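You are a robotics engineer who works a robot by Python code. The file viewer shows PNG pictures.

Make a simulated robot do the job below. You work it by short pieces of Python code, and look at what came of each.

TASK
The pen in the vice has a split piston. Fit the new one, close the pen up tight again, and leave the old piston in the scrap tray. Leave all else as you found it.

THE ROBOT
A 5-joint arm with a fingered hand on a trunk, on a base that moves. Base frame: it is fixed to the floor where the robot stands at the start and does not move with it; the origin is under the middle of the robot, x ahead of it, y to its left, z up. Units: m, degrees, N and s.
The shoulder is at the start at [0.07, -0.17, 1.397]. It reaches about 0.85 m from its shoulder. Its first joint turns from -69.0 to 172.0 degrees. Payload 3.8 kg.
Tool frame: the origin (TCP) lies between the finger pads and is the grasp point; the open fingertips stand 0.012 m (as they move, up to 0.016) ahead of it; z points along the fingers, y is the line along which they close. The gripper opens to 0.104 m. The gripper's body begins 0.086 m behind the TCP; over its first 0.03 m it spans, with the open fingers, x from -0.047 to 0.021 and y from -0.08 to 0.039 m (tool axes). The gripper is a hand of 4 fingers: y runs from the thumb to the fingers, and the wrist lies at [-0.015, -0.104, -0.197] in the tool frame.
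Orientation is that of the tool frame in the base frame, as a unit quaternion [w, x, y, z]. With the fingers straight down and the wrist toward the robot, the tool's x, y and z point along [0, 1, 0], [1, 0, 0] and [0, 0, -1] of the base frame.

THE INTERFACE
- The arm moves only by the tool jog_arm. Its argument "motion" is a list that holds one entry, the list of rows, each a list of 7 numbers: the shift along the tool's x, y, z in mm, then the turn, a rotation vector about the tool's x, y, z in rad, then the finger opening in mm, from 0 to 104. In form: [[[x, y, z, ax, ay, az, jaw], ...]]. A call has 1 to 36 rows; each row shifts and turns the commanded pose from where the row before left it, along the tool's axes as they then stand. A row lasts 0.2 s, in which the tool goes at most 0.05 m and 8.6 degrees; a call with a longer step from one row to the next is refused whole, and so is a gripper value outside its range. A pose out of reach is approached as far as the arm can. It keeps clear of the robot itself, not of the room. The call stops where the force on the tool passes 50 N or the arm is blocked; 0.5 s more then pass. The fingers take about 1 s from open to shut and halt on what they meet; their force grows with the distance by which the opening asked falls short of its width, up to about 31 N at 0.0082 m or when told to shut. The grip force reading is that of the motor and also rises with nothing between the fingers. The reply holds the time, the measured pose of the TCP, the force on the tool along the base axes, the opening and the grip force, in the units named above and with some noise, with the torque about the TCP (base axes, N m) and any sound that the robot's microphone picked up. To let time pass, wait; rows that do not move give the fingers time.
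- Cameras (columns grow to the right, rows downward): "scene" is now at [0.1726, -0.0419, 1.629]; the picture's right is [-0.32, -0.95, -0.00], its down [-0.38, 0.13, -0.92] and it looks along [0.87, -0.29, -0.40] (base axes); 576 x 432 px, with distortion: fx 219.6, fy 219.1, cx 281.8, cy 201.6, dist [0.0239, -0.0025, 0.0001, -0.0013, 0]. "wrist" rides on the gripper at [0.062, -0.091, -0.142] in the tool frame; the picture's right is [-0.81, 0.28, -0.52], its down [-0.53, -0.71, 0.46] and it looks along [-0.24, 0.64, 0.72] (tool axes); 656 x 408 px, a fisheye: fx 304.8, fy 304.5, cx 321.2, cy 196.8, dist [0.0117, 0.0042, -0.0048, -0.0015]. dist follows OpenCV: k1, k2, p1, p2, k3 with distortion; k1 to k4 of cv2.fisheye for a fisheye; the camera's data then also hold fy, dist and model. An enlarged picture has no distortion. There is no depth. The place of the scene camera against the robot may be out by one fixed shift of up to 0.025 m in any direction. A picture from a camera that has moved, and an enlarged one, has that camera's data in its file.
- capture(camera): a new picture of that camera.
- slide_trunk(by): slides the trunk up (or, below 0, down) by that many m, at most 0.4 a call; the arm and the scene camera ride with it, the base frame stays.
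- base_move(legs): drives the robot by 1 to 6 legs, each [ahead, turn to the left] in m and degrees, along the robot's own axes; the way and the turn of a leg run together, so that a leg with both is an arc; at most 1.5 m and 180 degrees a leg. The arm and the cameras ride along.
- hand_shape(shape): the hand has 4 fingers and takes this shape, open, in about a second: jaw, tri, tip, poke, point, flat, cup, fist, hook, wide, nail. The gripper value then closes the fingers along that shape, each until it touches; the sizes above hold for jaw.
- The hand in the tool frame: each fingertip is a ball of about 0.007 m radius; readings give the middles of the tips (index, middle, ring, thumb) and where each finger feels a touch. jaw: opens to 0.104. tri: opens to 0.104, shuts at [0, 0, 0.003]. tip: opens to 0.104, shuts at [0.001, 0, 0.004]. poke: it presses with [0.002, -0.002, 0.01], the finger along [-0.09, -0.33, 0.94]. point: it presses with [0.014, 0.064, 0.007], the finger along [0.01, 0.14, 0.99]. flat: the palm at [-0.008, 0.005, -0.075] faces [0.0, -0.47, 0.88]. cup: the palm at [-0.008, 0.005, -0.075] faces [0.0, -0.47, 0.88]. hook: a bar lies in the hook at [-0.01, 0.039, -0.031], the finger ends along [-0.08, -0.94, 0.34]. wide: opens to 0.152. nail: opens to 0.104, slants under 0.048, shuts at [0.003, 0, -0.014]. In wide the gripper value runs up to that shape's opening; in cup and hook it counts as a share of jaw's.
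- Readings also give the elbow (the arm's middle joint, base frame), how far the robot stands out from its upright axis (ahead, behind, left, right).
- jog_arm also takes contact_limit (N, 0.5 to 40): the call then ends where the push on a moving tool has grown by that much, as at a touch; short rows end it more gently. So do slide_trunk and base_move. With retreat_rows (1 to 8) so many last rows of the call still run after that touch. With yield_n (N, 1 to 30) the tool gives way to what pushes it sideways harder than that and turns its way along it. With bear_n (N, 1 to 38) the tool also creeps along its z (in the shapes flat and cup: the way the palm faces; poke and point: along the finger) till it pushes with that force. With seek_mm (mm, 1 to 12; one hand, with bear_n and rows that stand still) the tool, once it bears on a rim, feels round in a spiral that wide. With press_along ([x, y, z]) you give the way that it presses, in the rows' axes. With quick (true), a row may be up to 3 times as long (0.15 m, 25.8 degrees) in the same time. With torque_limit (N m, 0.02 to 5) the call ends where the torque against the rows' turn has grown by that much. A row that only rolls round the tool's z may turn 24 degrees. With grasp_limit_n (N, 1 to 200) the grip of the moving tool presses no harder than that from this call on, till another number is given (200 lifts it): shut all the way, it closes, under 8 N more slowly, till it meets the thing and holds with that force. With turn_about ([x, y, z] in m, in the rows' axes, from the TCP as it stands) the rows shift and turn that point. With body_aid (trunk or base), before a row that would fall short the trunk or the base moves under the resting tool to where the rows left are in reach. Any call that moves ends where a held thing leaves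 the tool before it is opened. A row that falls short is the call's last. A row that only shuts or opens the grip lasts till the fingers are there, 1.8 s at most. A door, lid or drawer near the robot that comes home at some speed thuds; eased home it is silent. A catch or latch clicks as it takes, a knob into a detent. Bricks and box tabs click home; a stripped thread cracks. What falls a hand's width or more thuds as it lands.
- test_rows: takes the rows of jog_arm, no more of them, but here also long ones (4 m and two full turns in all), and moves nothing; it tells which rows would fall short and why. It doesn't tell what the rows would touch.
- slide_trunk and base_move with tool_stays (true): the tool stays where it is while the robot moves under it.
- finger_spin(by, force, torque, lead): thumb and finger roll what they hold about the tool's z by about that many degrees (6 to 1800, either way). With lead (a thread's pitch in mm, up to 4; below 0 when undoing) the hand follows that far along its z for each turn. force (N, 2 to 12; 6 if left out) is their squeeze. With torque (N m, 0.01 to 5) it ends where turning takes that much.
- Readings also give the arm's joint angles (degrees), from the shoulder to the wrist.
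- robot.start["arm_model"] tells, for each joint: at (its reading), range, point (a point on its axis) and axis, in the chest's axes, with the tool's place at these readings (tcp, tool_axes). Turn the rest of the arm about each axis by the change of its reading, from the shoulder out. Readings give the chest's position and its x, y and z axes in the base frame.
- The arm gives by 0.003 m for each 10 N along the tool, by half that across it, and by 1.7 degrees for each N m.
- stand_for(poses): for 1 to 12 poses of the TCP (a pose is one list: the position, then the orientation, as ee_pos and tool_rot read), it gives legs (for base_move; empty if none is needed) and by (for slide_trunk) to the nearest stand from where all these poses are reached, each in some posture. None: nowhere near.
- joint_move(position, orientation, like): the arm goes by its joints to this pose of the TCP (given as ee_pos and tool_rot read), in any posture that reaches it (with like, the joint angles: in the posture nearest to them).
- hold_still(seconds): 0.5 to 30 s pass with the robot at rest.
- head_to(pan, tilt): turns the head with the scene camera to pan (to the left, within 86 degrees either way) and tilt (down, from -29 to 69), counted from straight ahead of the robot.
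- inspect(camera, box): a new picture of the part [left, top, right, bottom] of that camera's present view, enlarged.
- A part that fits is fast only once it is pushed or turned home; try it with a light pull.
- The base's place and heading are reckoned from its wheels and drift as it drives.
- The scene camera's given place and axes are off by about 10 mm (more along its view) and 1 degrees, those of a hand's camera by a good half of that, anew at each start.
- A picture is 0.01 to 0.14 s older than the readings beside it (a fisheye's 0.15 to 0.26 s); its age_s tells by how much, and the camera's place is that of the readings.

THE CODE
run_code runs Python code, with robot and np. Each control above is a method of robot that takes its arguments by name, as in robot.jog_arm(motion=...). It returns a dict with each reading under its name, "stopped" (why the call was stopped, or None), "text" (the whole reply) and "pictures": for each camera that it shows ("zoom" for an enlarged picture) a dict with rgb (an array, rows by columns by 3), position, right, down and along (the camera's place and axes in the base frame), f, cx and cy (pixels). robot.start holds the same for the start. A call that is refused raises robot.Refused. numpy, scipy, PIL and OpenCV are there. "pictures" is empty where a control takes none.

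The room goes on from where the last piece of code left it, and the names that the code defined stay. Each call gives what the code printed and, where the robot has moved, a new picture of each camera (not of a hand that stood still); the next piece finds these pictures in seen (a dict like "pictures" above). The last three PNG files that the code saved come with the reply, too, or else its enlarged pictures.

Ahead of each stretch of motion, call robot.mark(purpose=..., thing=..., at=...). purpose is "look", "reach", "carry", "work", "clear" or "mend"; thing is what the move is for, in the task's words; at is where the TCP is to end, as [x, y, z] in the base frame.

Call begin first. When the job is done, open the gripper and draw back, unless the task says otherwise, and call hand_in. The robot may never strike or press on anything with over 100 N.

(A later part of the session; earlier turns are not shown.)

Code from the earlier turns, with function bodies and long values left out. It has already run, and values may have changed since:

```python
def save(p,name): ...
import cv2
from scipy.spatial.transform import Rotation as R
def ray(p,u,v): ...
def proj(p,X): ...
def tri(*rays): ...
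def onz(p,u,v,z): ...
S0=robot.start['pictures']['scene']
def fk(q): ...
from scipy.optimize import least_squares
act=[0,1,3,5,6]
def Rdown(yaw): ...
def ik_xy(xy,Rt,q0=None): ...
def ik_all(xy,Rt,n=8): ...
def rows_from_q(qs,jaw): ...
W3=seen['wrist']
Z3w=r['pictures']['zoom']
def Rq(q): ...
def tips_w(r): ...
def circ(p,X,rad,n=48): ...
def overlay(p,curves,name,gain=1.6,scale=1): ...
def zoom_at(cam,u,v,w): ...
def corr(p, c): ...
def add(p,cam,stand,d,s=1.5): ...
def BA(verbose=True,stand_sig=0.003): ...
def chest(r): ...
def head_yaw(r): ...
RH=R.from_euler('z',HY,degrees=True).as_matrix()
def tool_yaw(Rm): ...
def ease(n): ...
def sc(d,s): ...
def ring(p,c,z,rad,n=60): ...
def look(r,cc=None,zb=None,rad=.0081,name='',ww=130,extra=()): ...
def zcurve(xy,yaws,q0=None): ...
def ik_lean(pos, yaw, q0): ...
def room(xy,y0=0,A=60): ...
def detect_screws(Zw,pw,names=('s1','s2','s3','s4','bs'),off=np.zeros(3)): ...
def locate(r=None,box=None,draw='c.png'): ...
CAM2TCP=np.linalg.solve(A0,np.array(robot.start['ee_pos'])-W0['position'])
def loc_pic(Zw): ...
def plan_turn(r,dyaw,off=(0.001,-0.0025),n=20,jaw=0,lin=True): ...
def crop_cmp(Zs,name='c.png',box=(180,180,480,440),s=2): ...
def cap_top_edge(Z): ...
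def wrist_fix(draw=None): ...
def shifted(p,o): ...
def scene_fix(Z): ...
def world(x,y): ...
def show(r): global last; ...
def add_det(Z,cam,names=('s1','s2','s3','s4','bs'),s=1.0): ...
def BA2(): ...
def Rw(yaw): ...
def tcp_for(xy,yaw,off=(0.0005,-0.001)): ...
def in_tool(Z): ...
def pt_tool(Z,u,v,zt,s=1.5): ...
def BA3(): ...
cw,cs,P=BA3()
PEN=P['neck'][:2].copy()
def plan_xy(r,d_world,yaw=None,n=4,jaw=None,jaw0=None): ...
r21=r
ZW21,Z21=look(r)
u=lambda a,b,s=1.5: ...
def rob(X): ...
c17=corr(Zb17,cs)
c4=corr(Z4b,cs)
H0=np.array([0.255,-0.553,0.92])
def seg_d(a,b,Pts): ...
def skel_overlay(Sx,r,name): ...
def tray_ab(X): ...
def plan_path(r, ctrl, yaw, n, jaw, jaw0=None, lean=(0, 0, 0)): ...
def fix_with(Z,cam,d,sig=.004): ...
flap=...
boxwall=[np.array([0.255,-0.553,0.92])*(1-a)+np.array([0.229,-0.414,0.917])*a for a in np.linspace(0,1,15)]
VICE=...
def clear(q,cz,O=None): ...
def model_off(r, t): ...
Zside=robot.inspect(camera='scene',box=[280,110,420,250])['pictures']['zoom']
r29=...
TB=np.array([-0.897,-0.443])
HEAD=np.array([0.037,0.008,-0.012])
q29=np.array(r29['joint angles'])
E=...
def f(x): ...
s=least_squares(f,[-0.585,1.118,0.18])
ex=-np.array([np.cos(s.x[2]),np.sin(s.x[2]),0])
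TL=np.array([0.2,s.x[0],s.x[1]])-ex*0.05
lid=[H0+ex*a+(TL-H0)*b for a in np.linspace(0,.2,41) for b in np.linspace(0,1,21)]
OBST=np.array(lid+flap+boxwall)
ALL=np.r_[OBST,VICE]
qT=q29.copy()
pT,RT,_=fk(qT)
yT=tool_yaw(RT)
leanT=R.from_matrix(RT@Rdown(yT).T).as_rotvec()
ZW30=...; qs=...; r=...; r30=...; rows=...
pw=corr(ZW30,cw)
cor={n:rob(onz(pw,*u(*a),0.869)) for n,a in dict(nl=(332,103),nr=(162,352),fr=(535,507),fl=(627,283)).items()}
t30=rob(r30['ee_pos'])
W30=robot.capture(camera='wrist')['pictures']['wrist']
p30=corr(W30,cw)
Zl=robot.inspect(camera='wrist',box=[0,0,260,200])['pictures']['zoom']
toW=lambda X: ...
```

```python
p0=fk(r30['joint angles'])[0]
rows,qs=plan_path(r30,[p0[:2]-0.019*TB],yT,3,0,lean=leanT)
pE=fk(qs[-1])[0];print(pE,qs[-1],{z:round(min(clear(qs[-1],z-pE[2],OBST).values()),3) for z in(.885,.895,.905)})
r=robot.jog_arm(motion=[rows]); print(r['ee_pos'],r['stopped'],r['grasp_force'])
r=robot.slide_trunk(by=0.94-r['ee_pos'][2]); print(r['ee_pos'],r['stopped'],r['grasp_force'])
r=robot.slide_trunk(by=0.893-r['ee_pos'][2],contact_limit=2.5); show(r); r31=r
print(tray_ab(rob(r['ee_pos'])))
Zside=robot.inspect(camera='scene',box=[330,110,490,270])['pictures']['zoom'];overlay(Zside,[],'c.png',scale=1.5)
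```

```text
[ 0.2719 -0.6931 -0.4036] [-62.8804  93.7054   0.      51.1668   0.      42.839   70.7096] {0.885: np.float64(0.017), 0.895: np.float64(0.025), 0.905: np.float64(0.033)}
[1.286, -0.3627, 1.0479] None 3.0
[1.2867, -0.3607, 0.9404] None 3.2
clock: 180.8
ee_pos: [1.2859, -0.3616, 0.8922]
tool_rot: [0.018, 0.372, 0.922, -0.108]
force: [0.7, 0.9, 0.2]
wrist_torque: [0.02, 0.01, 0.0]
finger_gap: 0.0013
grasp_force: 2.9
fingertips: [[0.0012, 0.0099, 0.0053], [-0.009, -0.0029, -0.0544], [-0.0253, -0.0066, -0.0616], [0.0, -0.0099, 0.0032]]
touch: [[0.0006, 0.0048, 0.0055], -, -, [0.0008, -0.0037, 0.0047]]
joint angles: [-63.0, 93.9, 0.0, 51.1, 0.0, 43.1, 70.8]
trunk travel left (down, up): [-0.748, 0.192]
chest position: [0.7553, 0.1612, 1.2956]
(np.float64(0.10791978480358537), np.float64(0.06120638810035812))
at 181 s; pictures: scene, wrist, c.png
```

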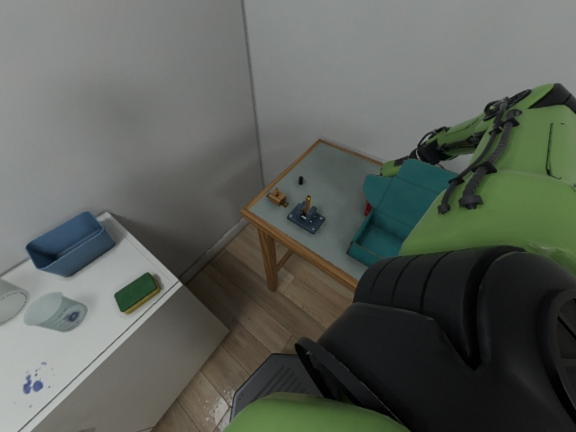

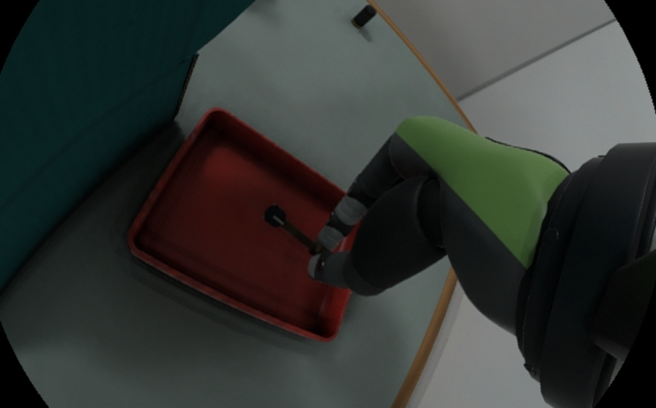

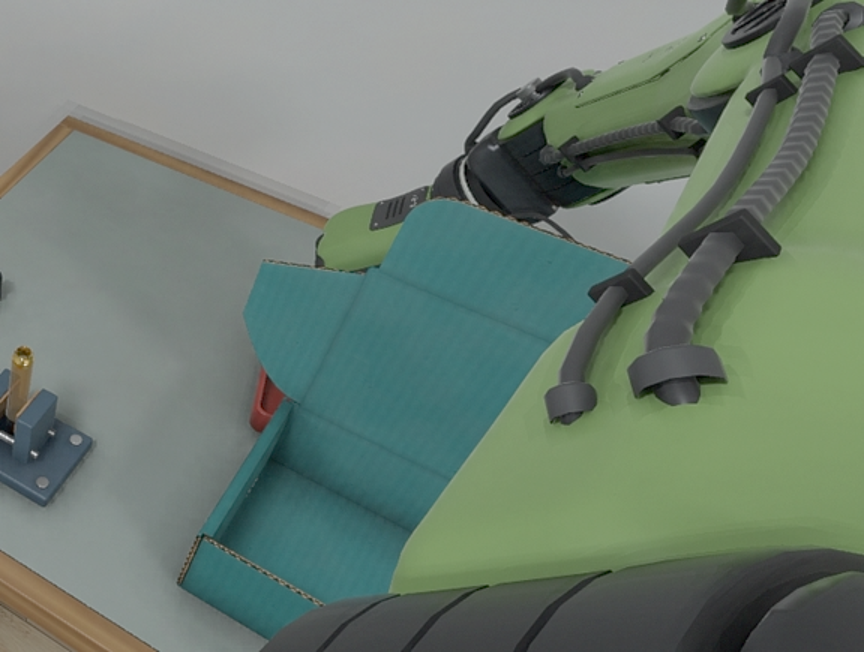

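```python
robot.mark(purpose='clear',thing='old piston in the scrap tray',at=list(r31['ee_pos']))
r=robot.jog_arm(motion=[[[0,0,0,0,0,0,j] for j in (9,14,20,26,26,26)]]); show(r); r32=r
Zx=robot.inspect(camera='wrist',box=[110,90,380,360])['pictures']['zoom'];overlay(Zx,[],'a.png',gain=2)
```

```text
clock: 183.4
ee_pos: [1.2858, -0.3615, 0.8923]
tool_rot: [0.018, 0.372, 0.922, -0.108]
force: [0.1, -0.6, 0.2]
mean force: [-0.23, 0.21, -0.13]
wrist_torque: [-0.02, -0.01, 0.01]
finger_gap: 0.0264
grasp_force: 0.1
fingertips: [[-0.0001, 0.0184, 0.0043], [-0.0099, -0.0028, -0.0469], [-0.0252, -0.0072, -0.0556], [0.0003, -0.0207, 0.0038]]
joint angles: [-63.0, 93.9, 0.0, 51.1, 0.0, 43.1, 70.8]
trunk travel left (down, up): [-0.748, 0.192]
chest position: [0.7553, 0.1613, 1.2956]
at 183 s; pictures: scene, wrist, a.png
```

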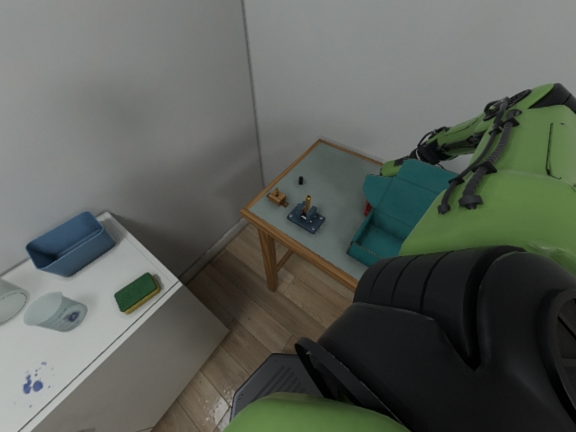

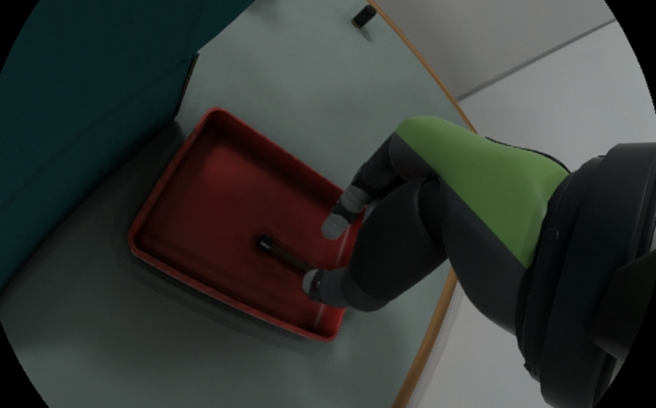

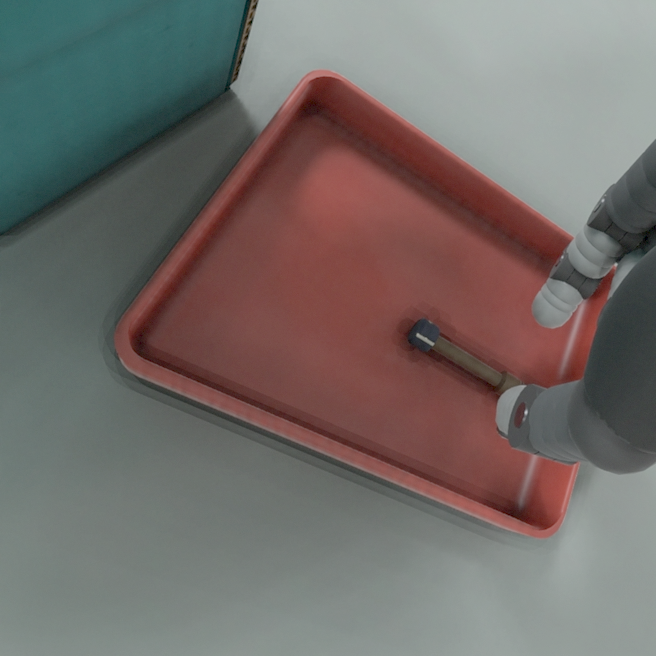

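```python
NEW=P['ptop'].copy();YN=10
tgtN=rob(np.r_[tcp_for(NEW[:2],YN,(0.0004,-0.0007)),0])[:2]+np.array([0.0004,-0.0007])
rows,qs=plan_path(r32,[[0.50,-0.68],tgtN],YN,15,24,jaw0=26)
for lift in (0.05,):
  cz=r32['chest position'][2]+lift
  for q in qs:
    cl=clear(q,cz);k=min(cl,key=cl.get);print(fk(q)[0]+[0,0,cz],k,round(cl[k],3))
print(qs[-1],np.abs(np.array(rows)[:,:3]).max(),np.linalg.norm(np.array(rows)[:,:3],axis=1).max(),robot.test_rows(motion=[rows])['text'])
print(clear(qs[-1],0.903-fk(qs[-1])[0][2]))
```

```text
[ 0.2725 -0.6925  0.9426] cam 0.04
[ 0.2782 -0.6922  0.9459] cam 0.041
[ 0.2941 -0.6907  0.9551] cam 0.044
[ 0.3177 -0.687   0.9685] cam 0.046
[ 0.3464 -0.6799  0.9842] cam 0.048
[ 0.3775 -0.668   0.9996] cam 0.05
[ 0.4088 -0.6505  1.0124] cam 0.061
[ 0.4383 -0.6269  1.0211] cam 0.079
[ 0.4646 -0.5976  1.0259] cam 0.102
[ 0.4866 -0.5637  1.0283] thumb 0.122
[ 0.5041 -0.5268  1.0304] thumb 0.138
[ 0.517  -0.4895  1.0336] thumb 0.125
[ 0.5259 -0.4547  1.0385] thumb 0.119
[ 0.5314 -0.4259  1.0442] thumb 0.12
[ 0.5344 -0.4063  1.049 ] thumb 0.125
[ 0.5353 -0.3992  1.0509] thumb 0.127
[-48.62   128.5283   0.      96.6583   0.       1.0259 120.7765] 33.97969577900939 40.84580954204892 every row is in reach
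fingertips at the last pose, as now bent (base frame): [[1.423, 0.024, 0.996], [1.41, 0.004, 1.047], [1.416, -0.011, 1.056], [1.39, 0.002, 0.997]]
{'upper': np.float64(0.15164630706552013), 'fore': np.float64(0.09925528692268089), 'wrist': np.float64(0.06054790602314826), 'palm': np.float64(0.07599478798618242), 'cam': np.float64(0.09354084609676289), 'index': np.float64(0.11510745199525853), 'thumb': np.float64(0.05544233271633494), 'curl': np.float64(0.09734371140275641)}
at 183 s; pictures: scene, wrist
```

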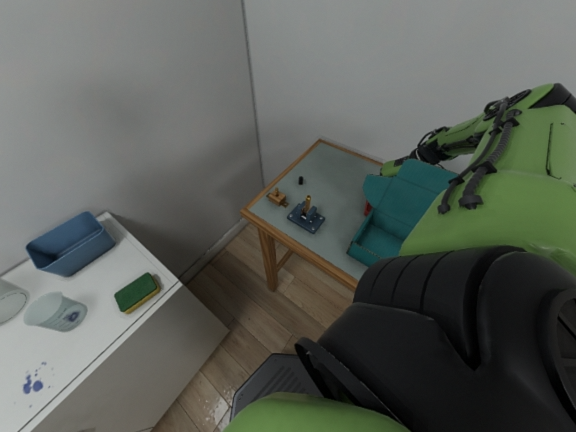

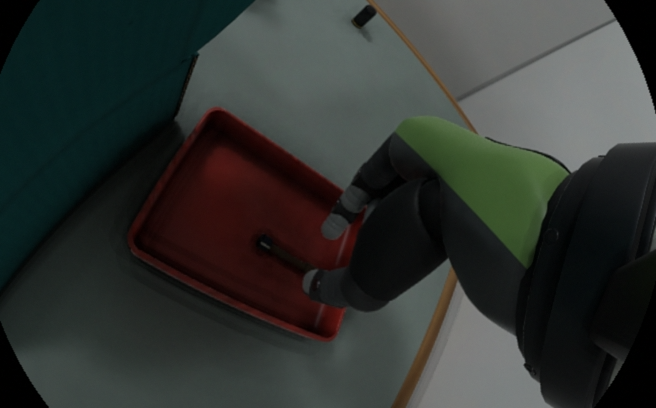

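```python
robot.mark(purpose='reach',thing='new piston',at=[NEW[0],NEW[1],0.904])
r=robot.slide_trunk(by=0.05)
Ztray=robot.inspect(camera='wrist',box=[110,90,380,360])['pictures']['zoom'];overlay(Ztray,[],'c.png',gain=2)
r=robot.jog_arm(motion=[rows]); print(r['ee_pos'],r['stopped'])
r=robot.slide_trunk(by=0.93-r['ee_pos'][2]); show(r); r33=r
ZW33,Z33=look(r,ww=150)
```

```text
[1.4069, 0.0148, 1.0499] None
clock: 190.3
ee_pos: [1.4087, 0.0142, 0.9314]
tool_rot: [-0.003, 0.467, 0.884, 0.001]
force: [0.8, -0.2, 0.0]
wrist_torque: [0.02, -0.02, 0.03]
finger_gap: 0.0246
grasp_force: 0.0
fingertips: [[-0.0001, 0.0184, 0.0043], [-0.0085, -0.0036, -0.0477], [-0.0248, -0.0071, -0.0548], [-0.0006, -0.0205, 0.0024]]
joint angles: [-48.5, 128.5, 0.0, 96.2, 0.0, 1.9, 120.9]
trunk travel left (down, up): [-0.678, 0.262]
chest position: [0.7557, 0.159, 1.2241]
at 190 s; pictures: scene, wrist, c.png, a.png, b.png
```

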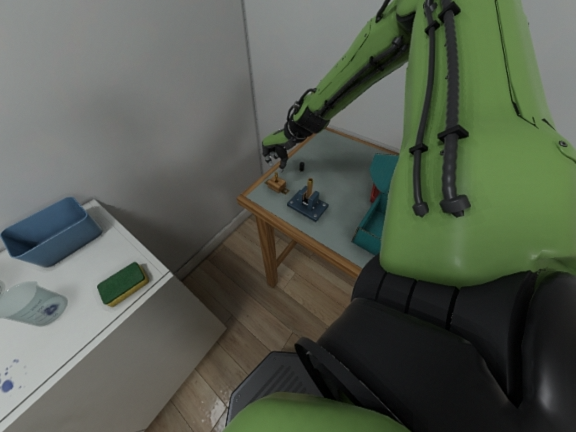

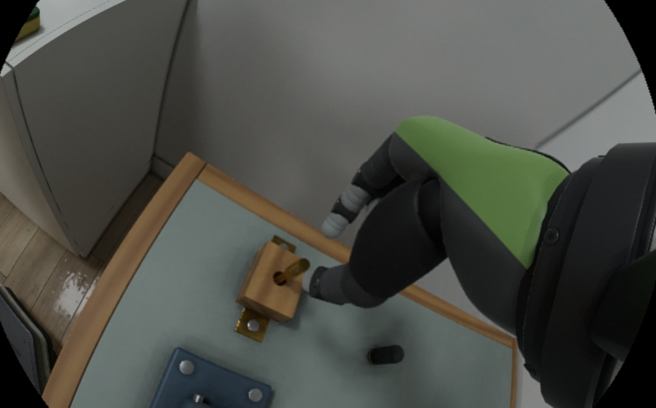

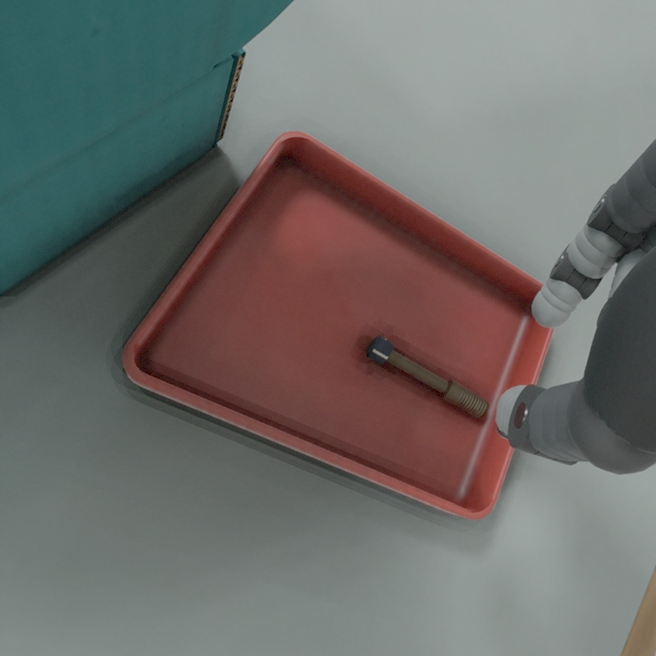

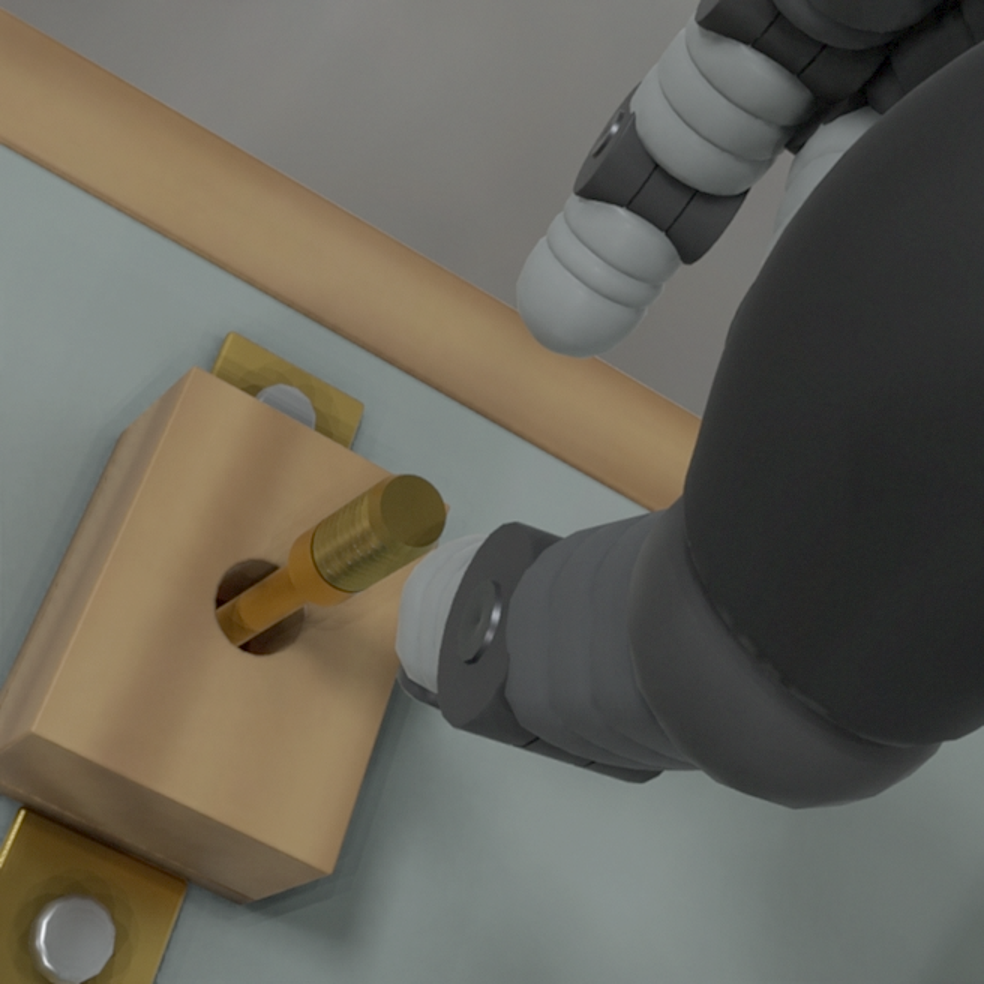

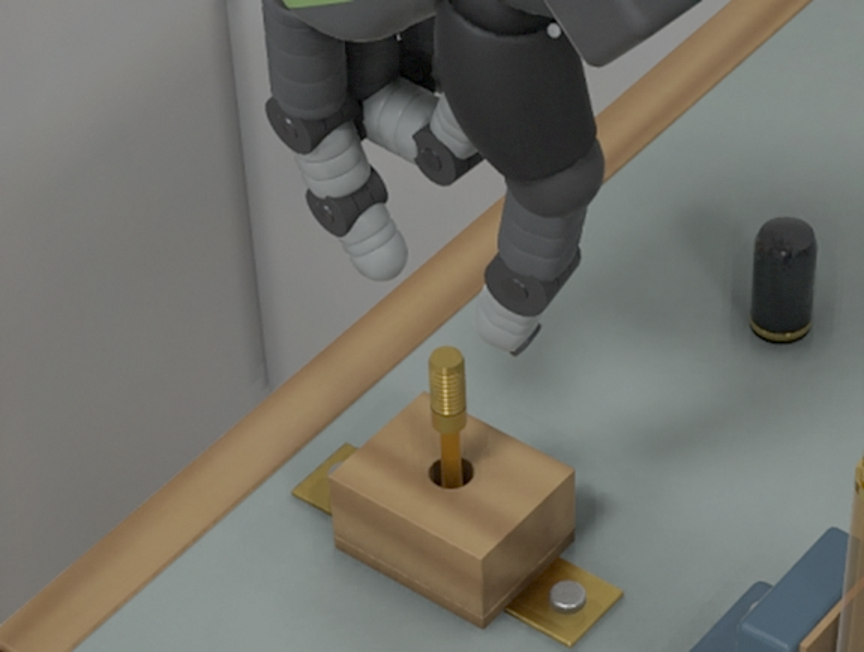

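```python
def fix_multi(items,zsig=.002):
    # items: (picture, {feature: pixel}); all wrist pictures of one pose
    ps_=[corr(Z,cw) for Z,_ in items]
    def f(x): return np.concatenate([(proj(shifted(p,x),P[k])[0]-v)*1300/p['f'] for p,(_,d) in zip(ps_,items) for k,v in d.items()]+[[x[2]/zsig]])
    s=least_squares(f,np.zeros(3),x_scale=.001);Z=items[0][0]
    A=np.stack([Z['right'],Z['down'],Z['along']],1)
    return Z['position']+A@CAM2TCP+s.x,s.x,np.round(s.fun,1)
ZV33=robot.inspect(camera='wrist',box=[165,298,275,408])['pictures']['zoom'];d=detect_screws(ZV33,corr(ZV33,cw));print(d)
t33,o33,e=fix_multi([(ZV33,d),(ZW33,dict(ptop=u(412,510),hole=u(259,607)))]);print(t33,o33,e)
Rt=Rq(r33['tool_rot']);print('knob top in tool',Rt.T@(P['ptop']-t33),'z axis',Rt[:,2])
print('direct',pt_tool(ZW33,412,510,t33[2]-P['ptop'][2]))
print('old knob, for comparison',pt_tool(ZW21,558,421,-0.0041))
ps33,os_,dd=scene_fix(zoom_at('scene',296,190,70));ps=shifted(corr(Z33,cs),os_)
X,e=tri(ray(shifted(corr(ZW33,cw),o33),*u(412,510)),ray(ps,*u(447,357)));print('two cameras',X,e,P['ptop'])
pw=corr(ZW33,cw);print('cap stands at',onz(ps,*u(781,325),0.8425))
```

```text
{'s1': array([204.632 , 370.0468]), 's4': array([516.3525, 481.4028]), 'bs': array([533.8705, 126.2262])}
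[1.407  0.0139 0.9296] [ 0.0009 -0.0014 -0.0004] [-0.6 -0.4  0.   0.3 -0.1 -1.1 -0.2  1.3  1.1 -0.2 -0.2]
knob top in tool [ 0.0014 -0.0014  0.0224] z axis [-0.0044  0.0046 -1.    ]
direct [ 0.0014 -0.001   0.0224]
old knob, for comparison [ 0.0009 -0.0003 -0.0041]
two cameras [1.4043 0.0144 0.9083] [0.0001769682782520339, 0.0001769682782522086] [1.405  0.0144 0.9072]
cap stands at [ 1.4565 -0.0971  0.8425]
at 190 s; pictures: 327_zoom.png, 328_zoom.png
```

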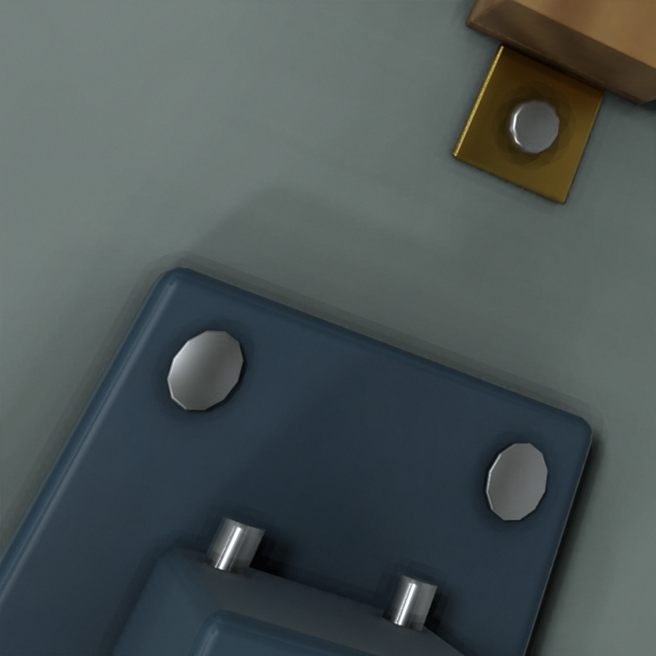

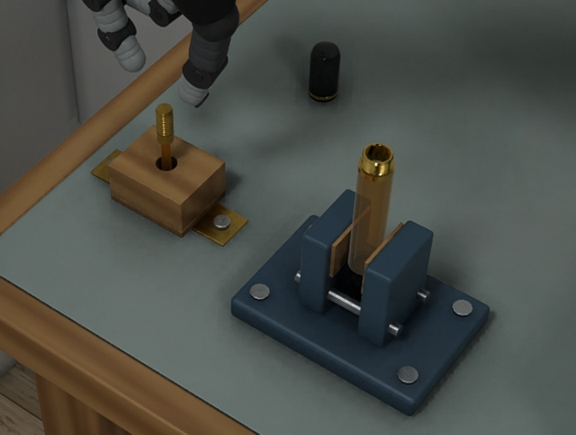

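```python
tgt=tcp_for(P['ptop'][:2],YN,(0.0,-0.0008));print(tgt-t33[:2])
rows,qs,dz=plan_xy(r33,tgt-t33[:2],yaw=YN,n=2,jaw=19,jaw0=24)
r=robot.jog_arm(motion=[rows])
r=robot.slide_trunk(by=0.9042-(t33[2]+dz),contact_limit=2.5); show(r); r34=r
ZW34,Z34=look(r,ww=130)
ZV34=robot.inspect(camera='wrist',box=[165,298,285,408])['pictures']['zoom'];d34=detect_screws(ZV34,corr(ZV34,cw));print(d34)
```

```text
[-0.0013  0.0009]
clock: 193.3
ee_pos: [1.4065, 0.0155, 0.9053]
tool_rot: [0.001, 0.468, 0.884, 0.0]
force: [-0.2, 0.1, -1.0]
wrist_torque: [0.02, -0.03, -0.01]
finger_gap: 0.0187
grasp_force: 0.0
fingertips: [[-0.0003, 0.0165, 0.0039], [-0.0096, -0.0035, -0.0473], [-0.0246, -0.0075, -0.056], [0.0006, -0.017, 0.0029]]
joint angles: [-48.5, 128.3, 0.0, 97.0, 0.0, 0.7, 120.4]
trunk travel left (down, up): [-0.654, 0.286]
chest position: [0.7564, 0.1594, 1.2007]
{'s1': array([220.8117, 371.3896]), 's4': array([560.9554, 494.2904]), 'bs': array([567.6084, 107.7058])}
at 193 s; pictures: scene, wrist, a.png, b.png
```

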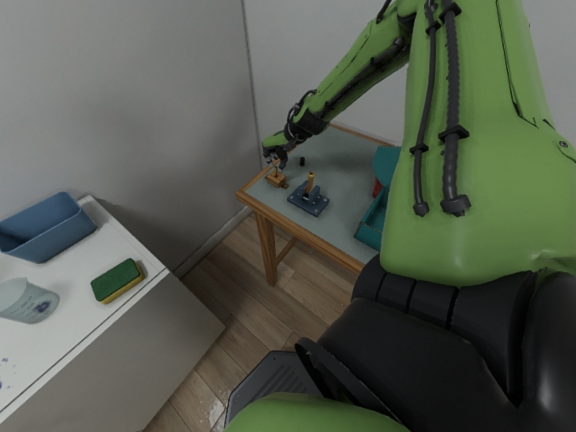

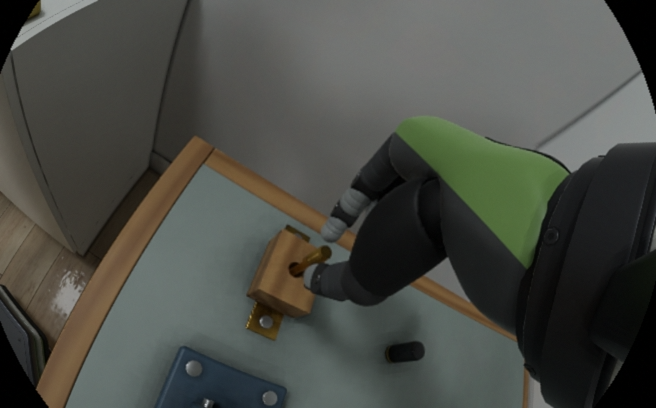

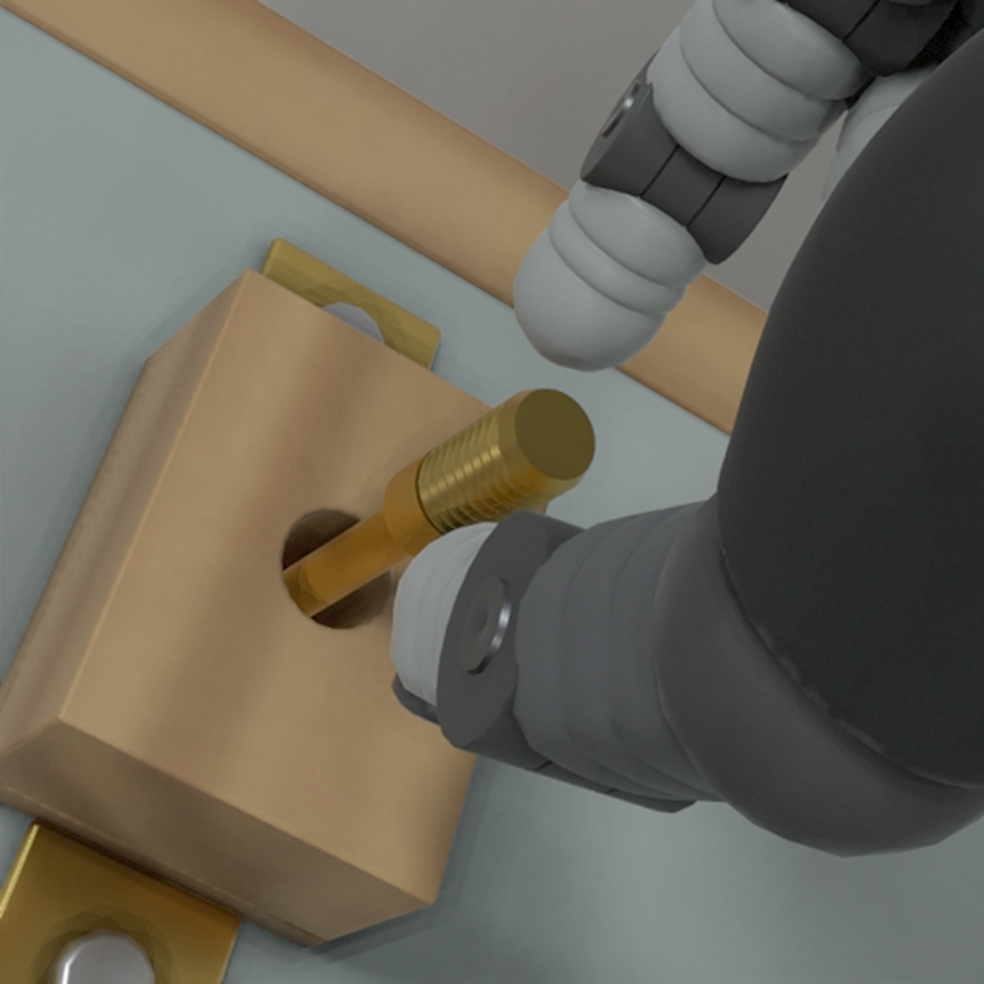

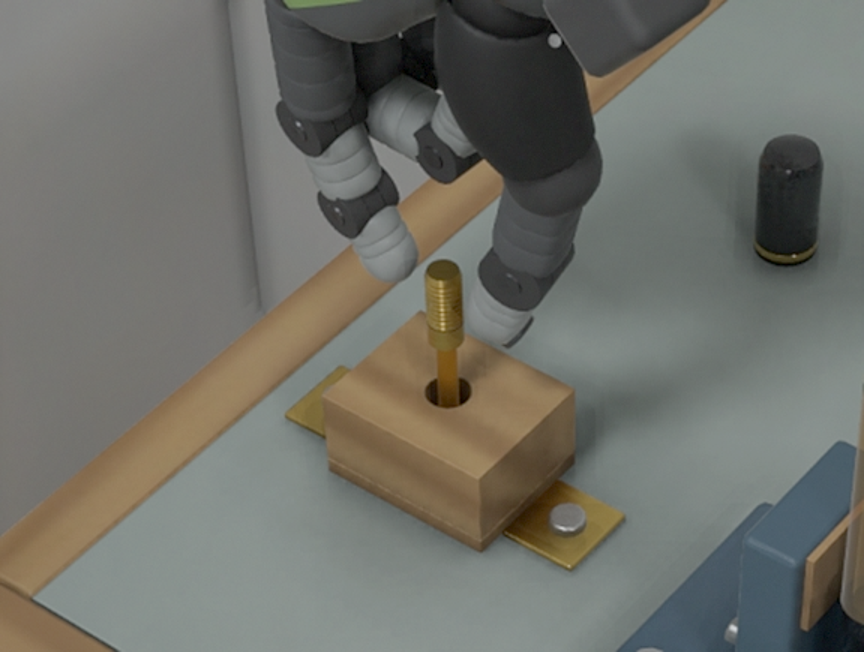

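```python
t34,o34,e=fix_multi([(ZV34,d34),(ZW34,dict(ptop=u(555,435),hole=u(338,569)))]);print(t34,o34,e)
Rt=Rq(r34['tool_rot']);print('knob top in tool',Rt.T@(P['ptop']-t34),'direct',pt_tool(ZW34,555,435,t34[2]-P['ptop'][2]))
# where the index tip's ball is seen, in tool axes (z from the readings)
for Z,rr,a in ((ZW34,r34,(585,299)),(ZW21,r21,(588,281))):
    print('index seen',pt_tool(Z,*a,rr['fingertips'][0][2]),'read',rr['fingertips'][0])
```

```text
[1.4051 0.0145 0.9054] [-0.0005  0.0001  0.0006] [ 0.2  0.6  1.3  0.4 -0.4 -1.3 -0.8  0.3 -0.5 -0.4  0.3]
knob top in tool [-0.0001 -0.0001 -0.0017] direct [-0.0002 -0.     -0.0017]
index seen [-0.0015  0.0179  0.0039] read [-0.0003, 0.0165, 0.0039]
index seen [-0.0014  0.02    0.0042] read [0.0005, 0.0183, 0.0042]
at 193 s; pictures: none, as the robot has not moved
```

```python
r=robot.jog_arm(motion=[[[0,0,0,0,0,0,0],[0,0,0,0,0,0,0],[0,0,0,0,0,0,0]]],grasp_limit_n=4.5); show(r); r35=r
ZW35,Z35=look(r,ww=130)
```

```text
clock: 195.4
ee_pos: [1.4064, 0.0153, 0.9051]
tool_rot: [0.0, 0.468, 0.884, 0.001]
force: [0.0, -0.3, 0.4]
mean force: [0.12, -0.05, 0.04]
wrist_torque: [0.0, 0.03, 0.02]
finger_gap: 0.0033
grasp_force: 4.6
fingertips: [[0.0006, 0.0083, 0.0043], [-0.0081, -0.0035, -0.0555], [-0.0255, -0.0061, -0.0625], [-0.0004, -0.0112, 0.0024]]
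touch: [[0.0017, 0.004, 0.004], -, -, [0.0013, -0.0047, 0.0031]]
joint angles: [-48.5, 128.3, 0.0, 97.0, 0.0, 0.6, 120.4]
trunk travel left (down, up): [-0.654, 0.286]
chest position: [0.7564, 0.1592, 1.2007]
at 195 s; pictures: scene, wrist, a.png, b.png
```

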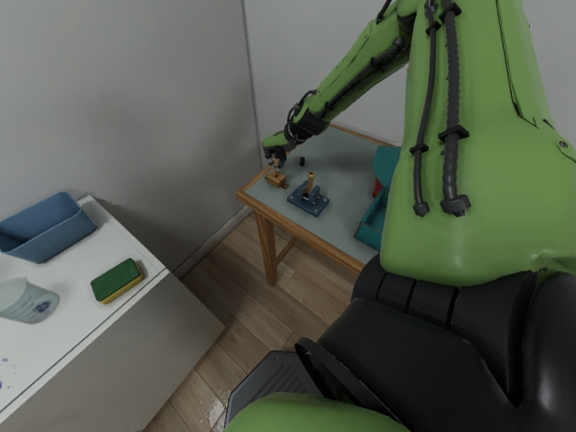

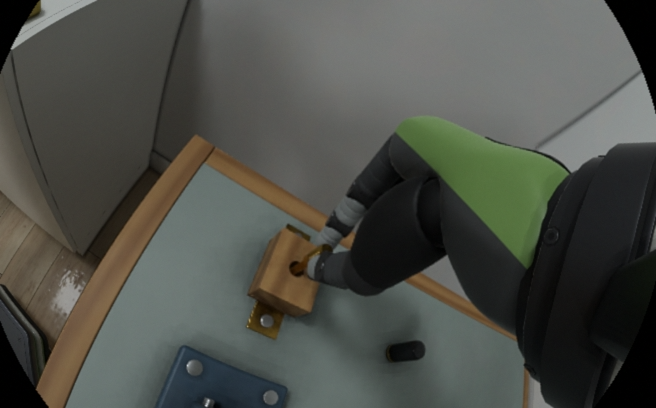

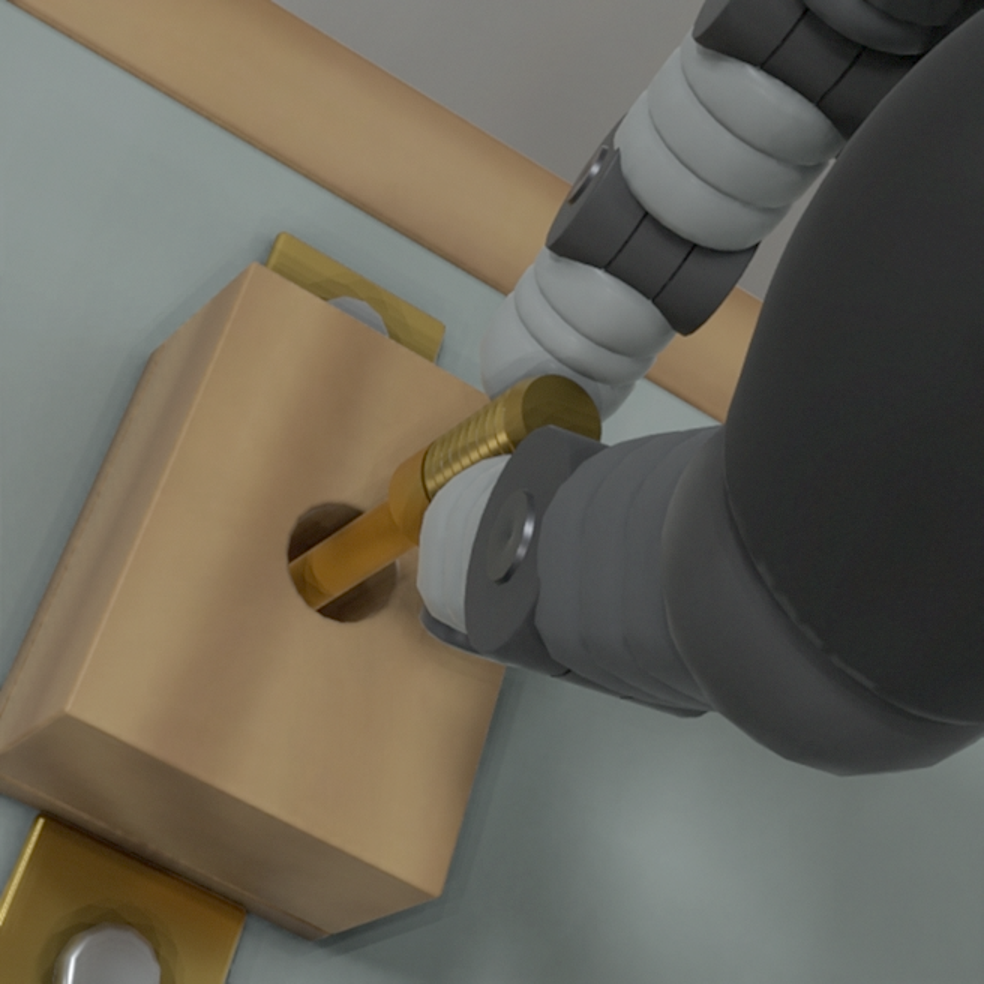

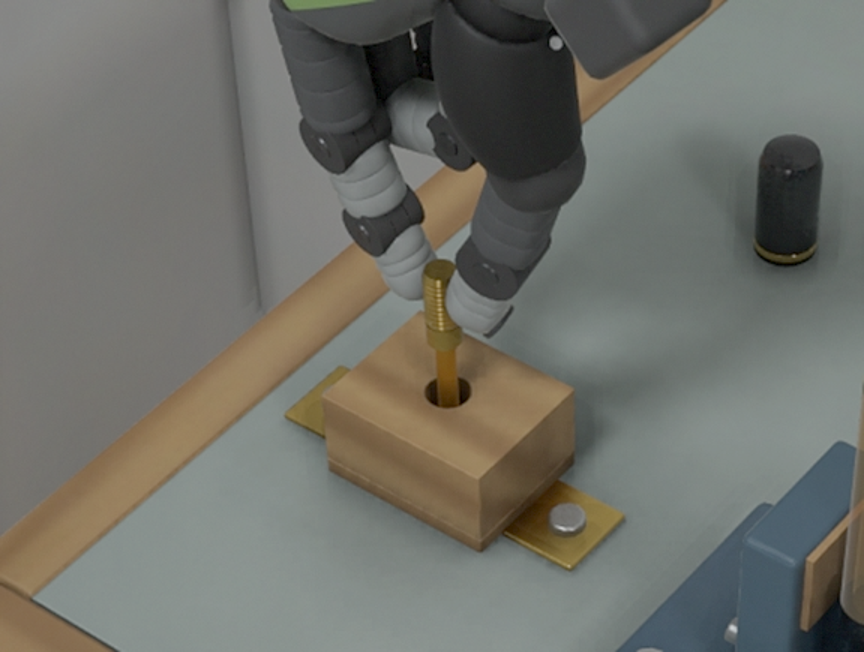

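```python
def knob_shift(Za,Zb,box=(270,235,410,330)):
    f=lambda Z:(Z['rgb'][box[1]:box[3],box[0]:box[2]].astype(np.float32)@np.array([1,0,-1.],np.float32))
    a,b=f(Za),f(Zb);a=np.clip(a/a.max(),0,.4);b=np.clip(b/b.max(),0,.4)
    return np.round(cv2.phaseCorrelate(a,b,cv2.createHanningWindow(a.shape[::-1],cv2.CV_32F))[0],2)
for i in range(4):
    r=robot.hold_still(seconds=0.8);Zx=zoom_at('wrist',318,256,130)
    print(r['touch'][0],r['touch'][3],r['fingertips'][0],r['fingertips'][3],r['grasp_force'],knob_shift(ZW35,Zx))
r35=r;overlay(Zx,[],'a.png',scale=1.5)
```

```text
[0.0021, 0.0039, 0.0039] [0.0004, -0.0047, 0.0034] [0.0006, 0.0083, 0.0043] [-0.0004, -0.0112, 0.0024] 4.6 [-0.05 -0.03]
[0.0014, 0.0043, 0.0044] [0.0013, -0.005, 0.0036] [0.0006, 0.0083, 0.0043] [-0.0004, -0.0112, 0.0024] 4.5 [ 0.03 -0.08]
[0.002, 0.0041, 0.0039] [0.0008, -0.0052, 0.0034] [0.0006, 0.0083, 0.0043] [-0.0004, -0.0112, 0.0024] 4.5 [ 0.03 -0.05]
[0.0019, 0.0045, 0.0043] [0.0005, -0.0052, 0.0029] [0.0006, 0.0083, 0.0043] [-0.0004, -0.0112, 0.0024] 4.7 [ 0.03 -0.05]
at 199 s; pictures: scene, wrist, a.png
```

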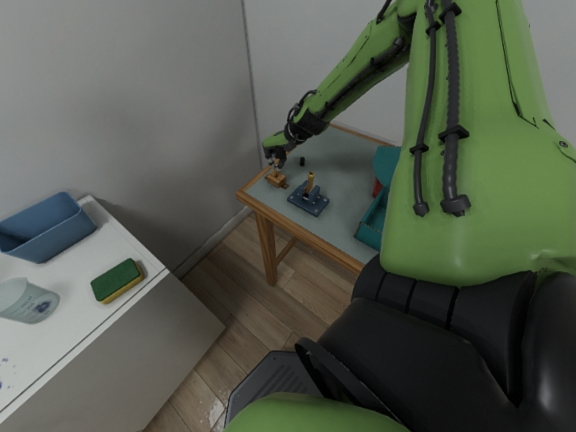

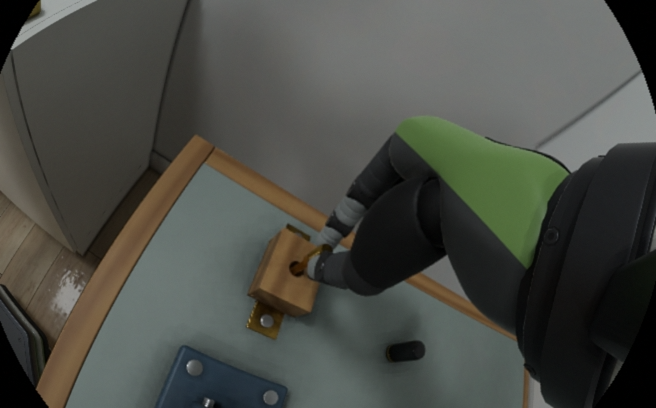

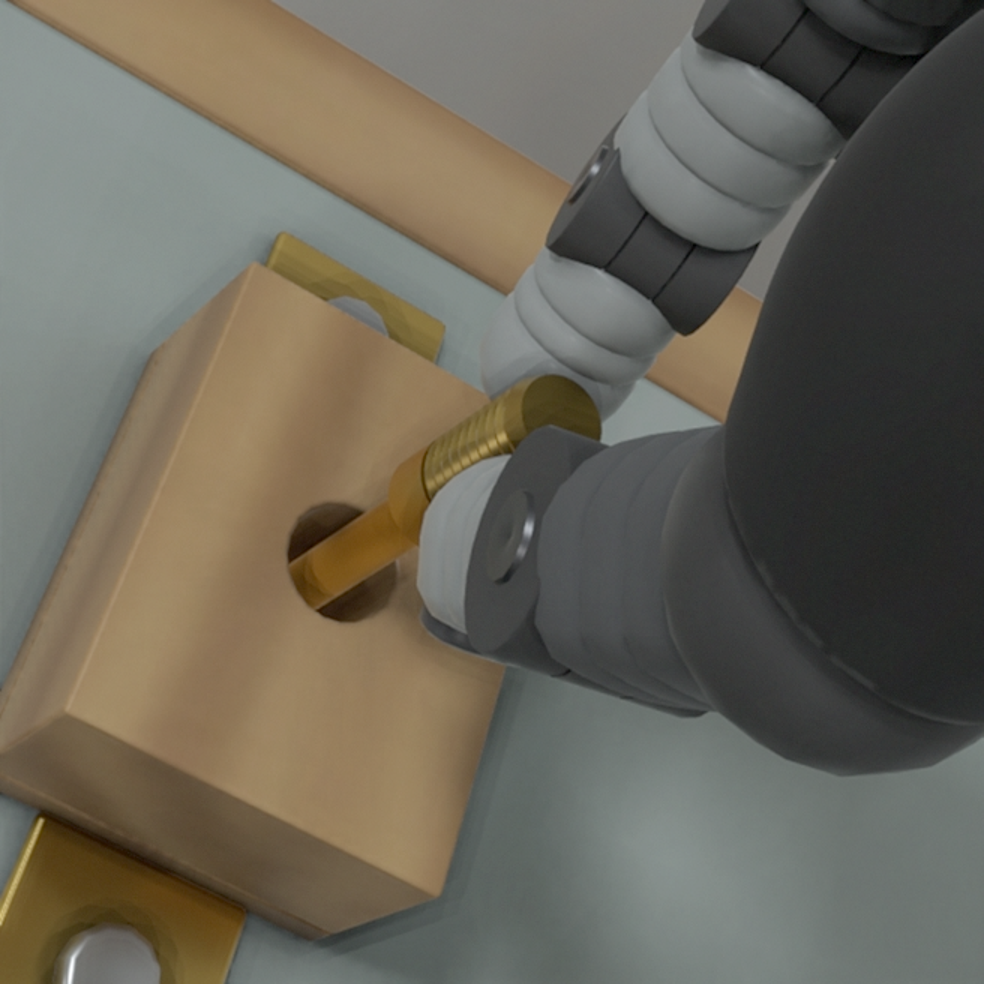

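```python
robot.mark(purpose='carry',thing='new piston',at=[PEN[0],PEN[1],1.03])
r=robot.slide_trunk(by=0.035,contact_limit=3); show(r); r36=r
ZW36,Z36=look(r,ww=130);print(knob_shift(ZW35,ZW36))
```

```text
clock: 201.6
ee_pos: [1.4058, 0.0145, 0.9401]
tool_rot: [0.0, 0.468, 0.884, 0.001]
force: [0.1, -0.3, -0.2]
wrist_torque: [0.01, 0.01, 0.04]
finger_gap: 0.0029
grasp_force: 4.0
fingertips: [[0.0006, 0.0083, 0.0043], [-0.008, -0.0031, -0.0557], [-0.0255, -0.0061, -0.0625], [-0.0004, -0.0112, 0.0024]]
touch: [[0.0025, 0.0039, 0.004], -, -, [0.0016, -0.0053, 0.0024]]
joint angles: [-48.5, 128.3, 0.0, 97.1, 0.0, 0.6, 120.4]
trunk travel left (down, up): [-0.689, 0.251]
chest position: [0.7544, 0.1604, 1.2347]
[-0.36 -0.73]
at 202 s; pictures: scene, wrist, a.png, b.png
```

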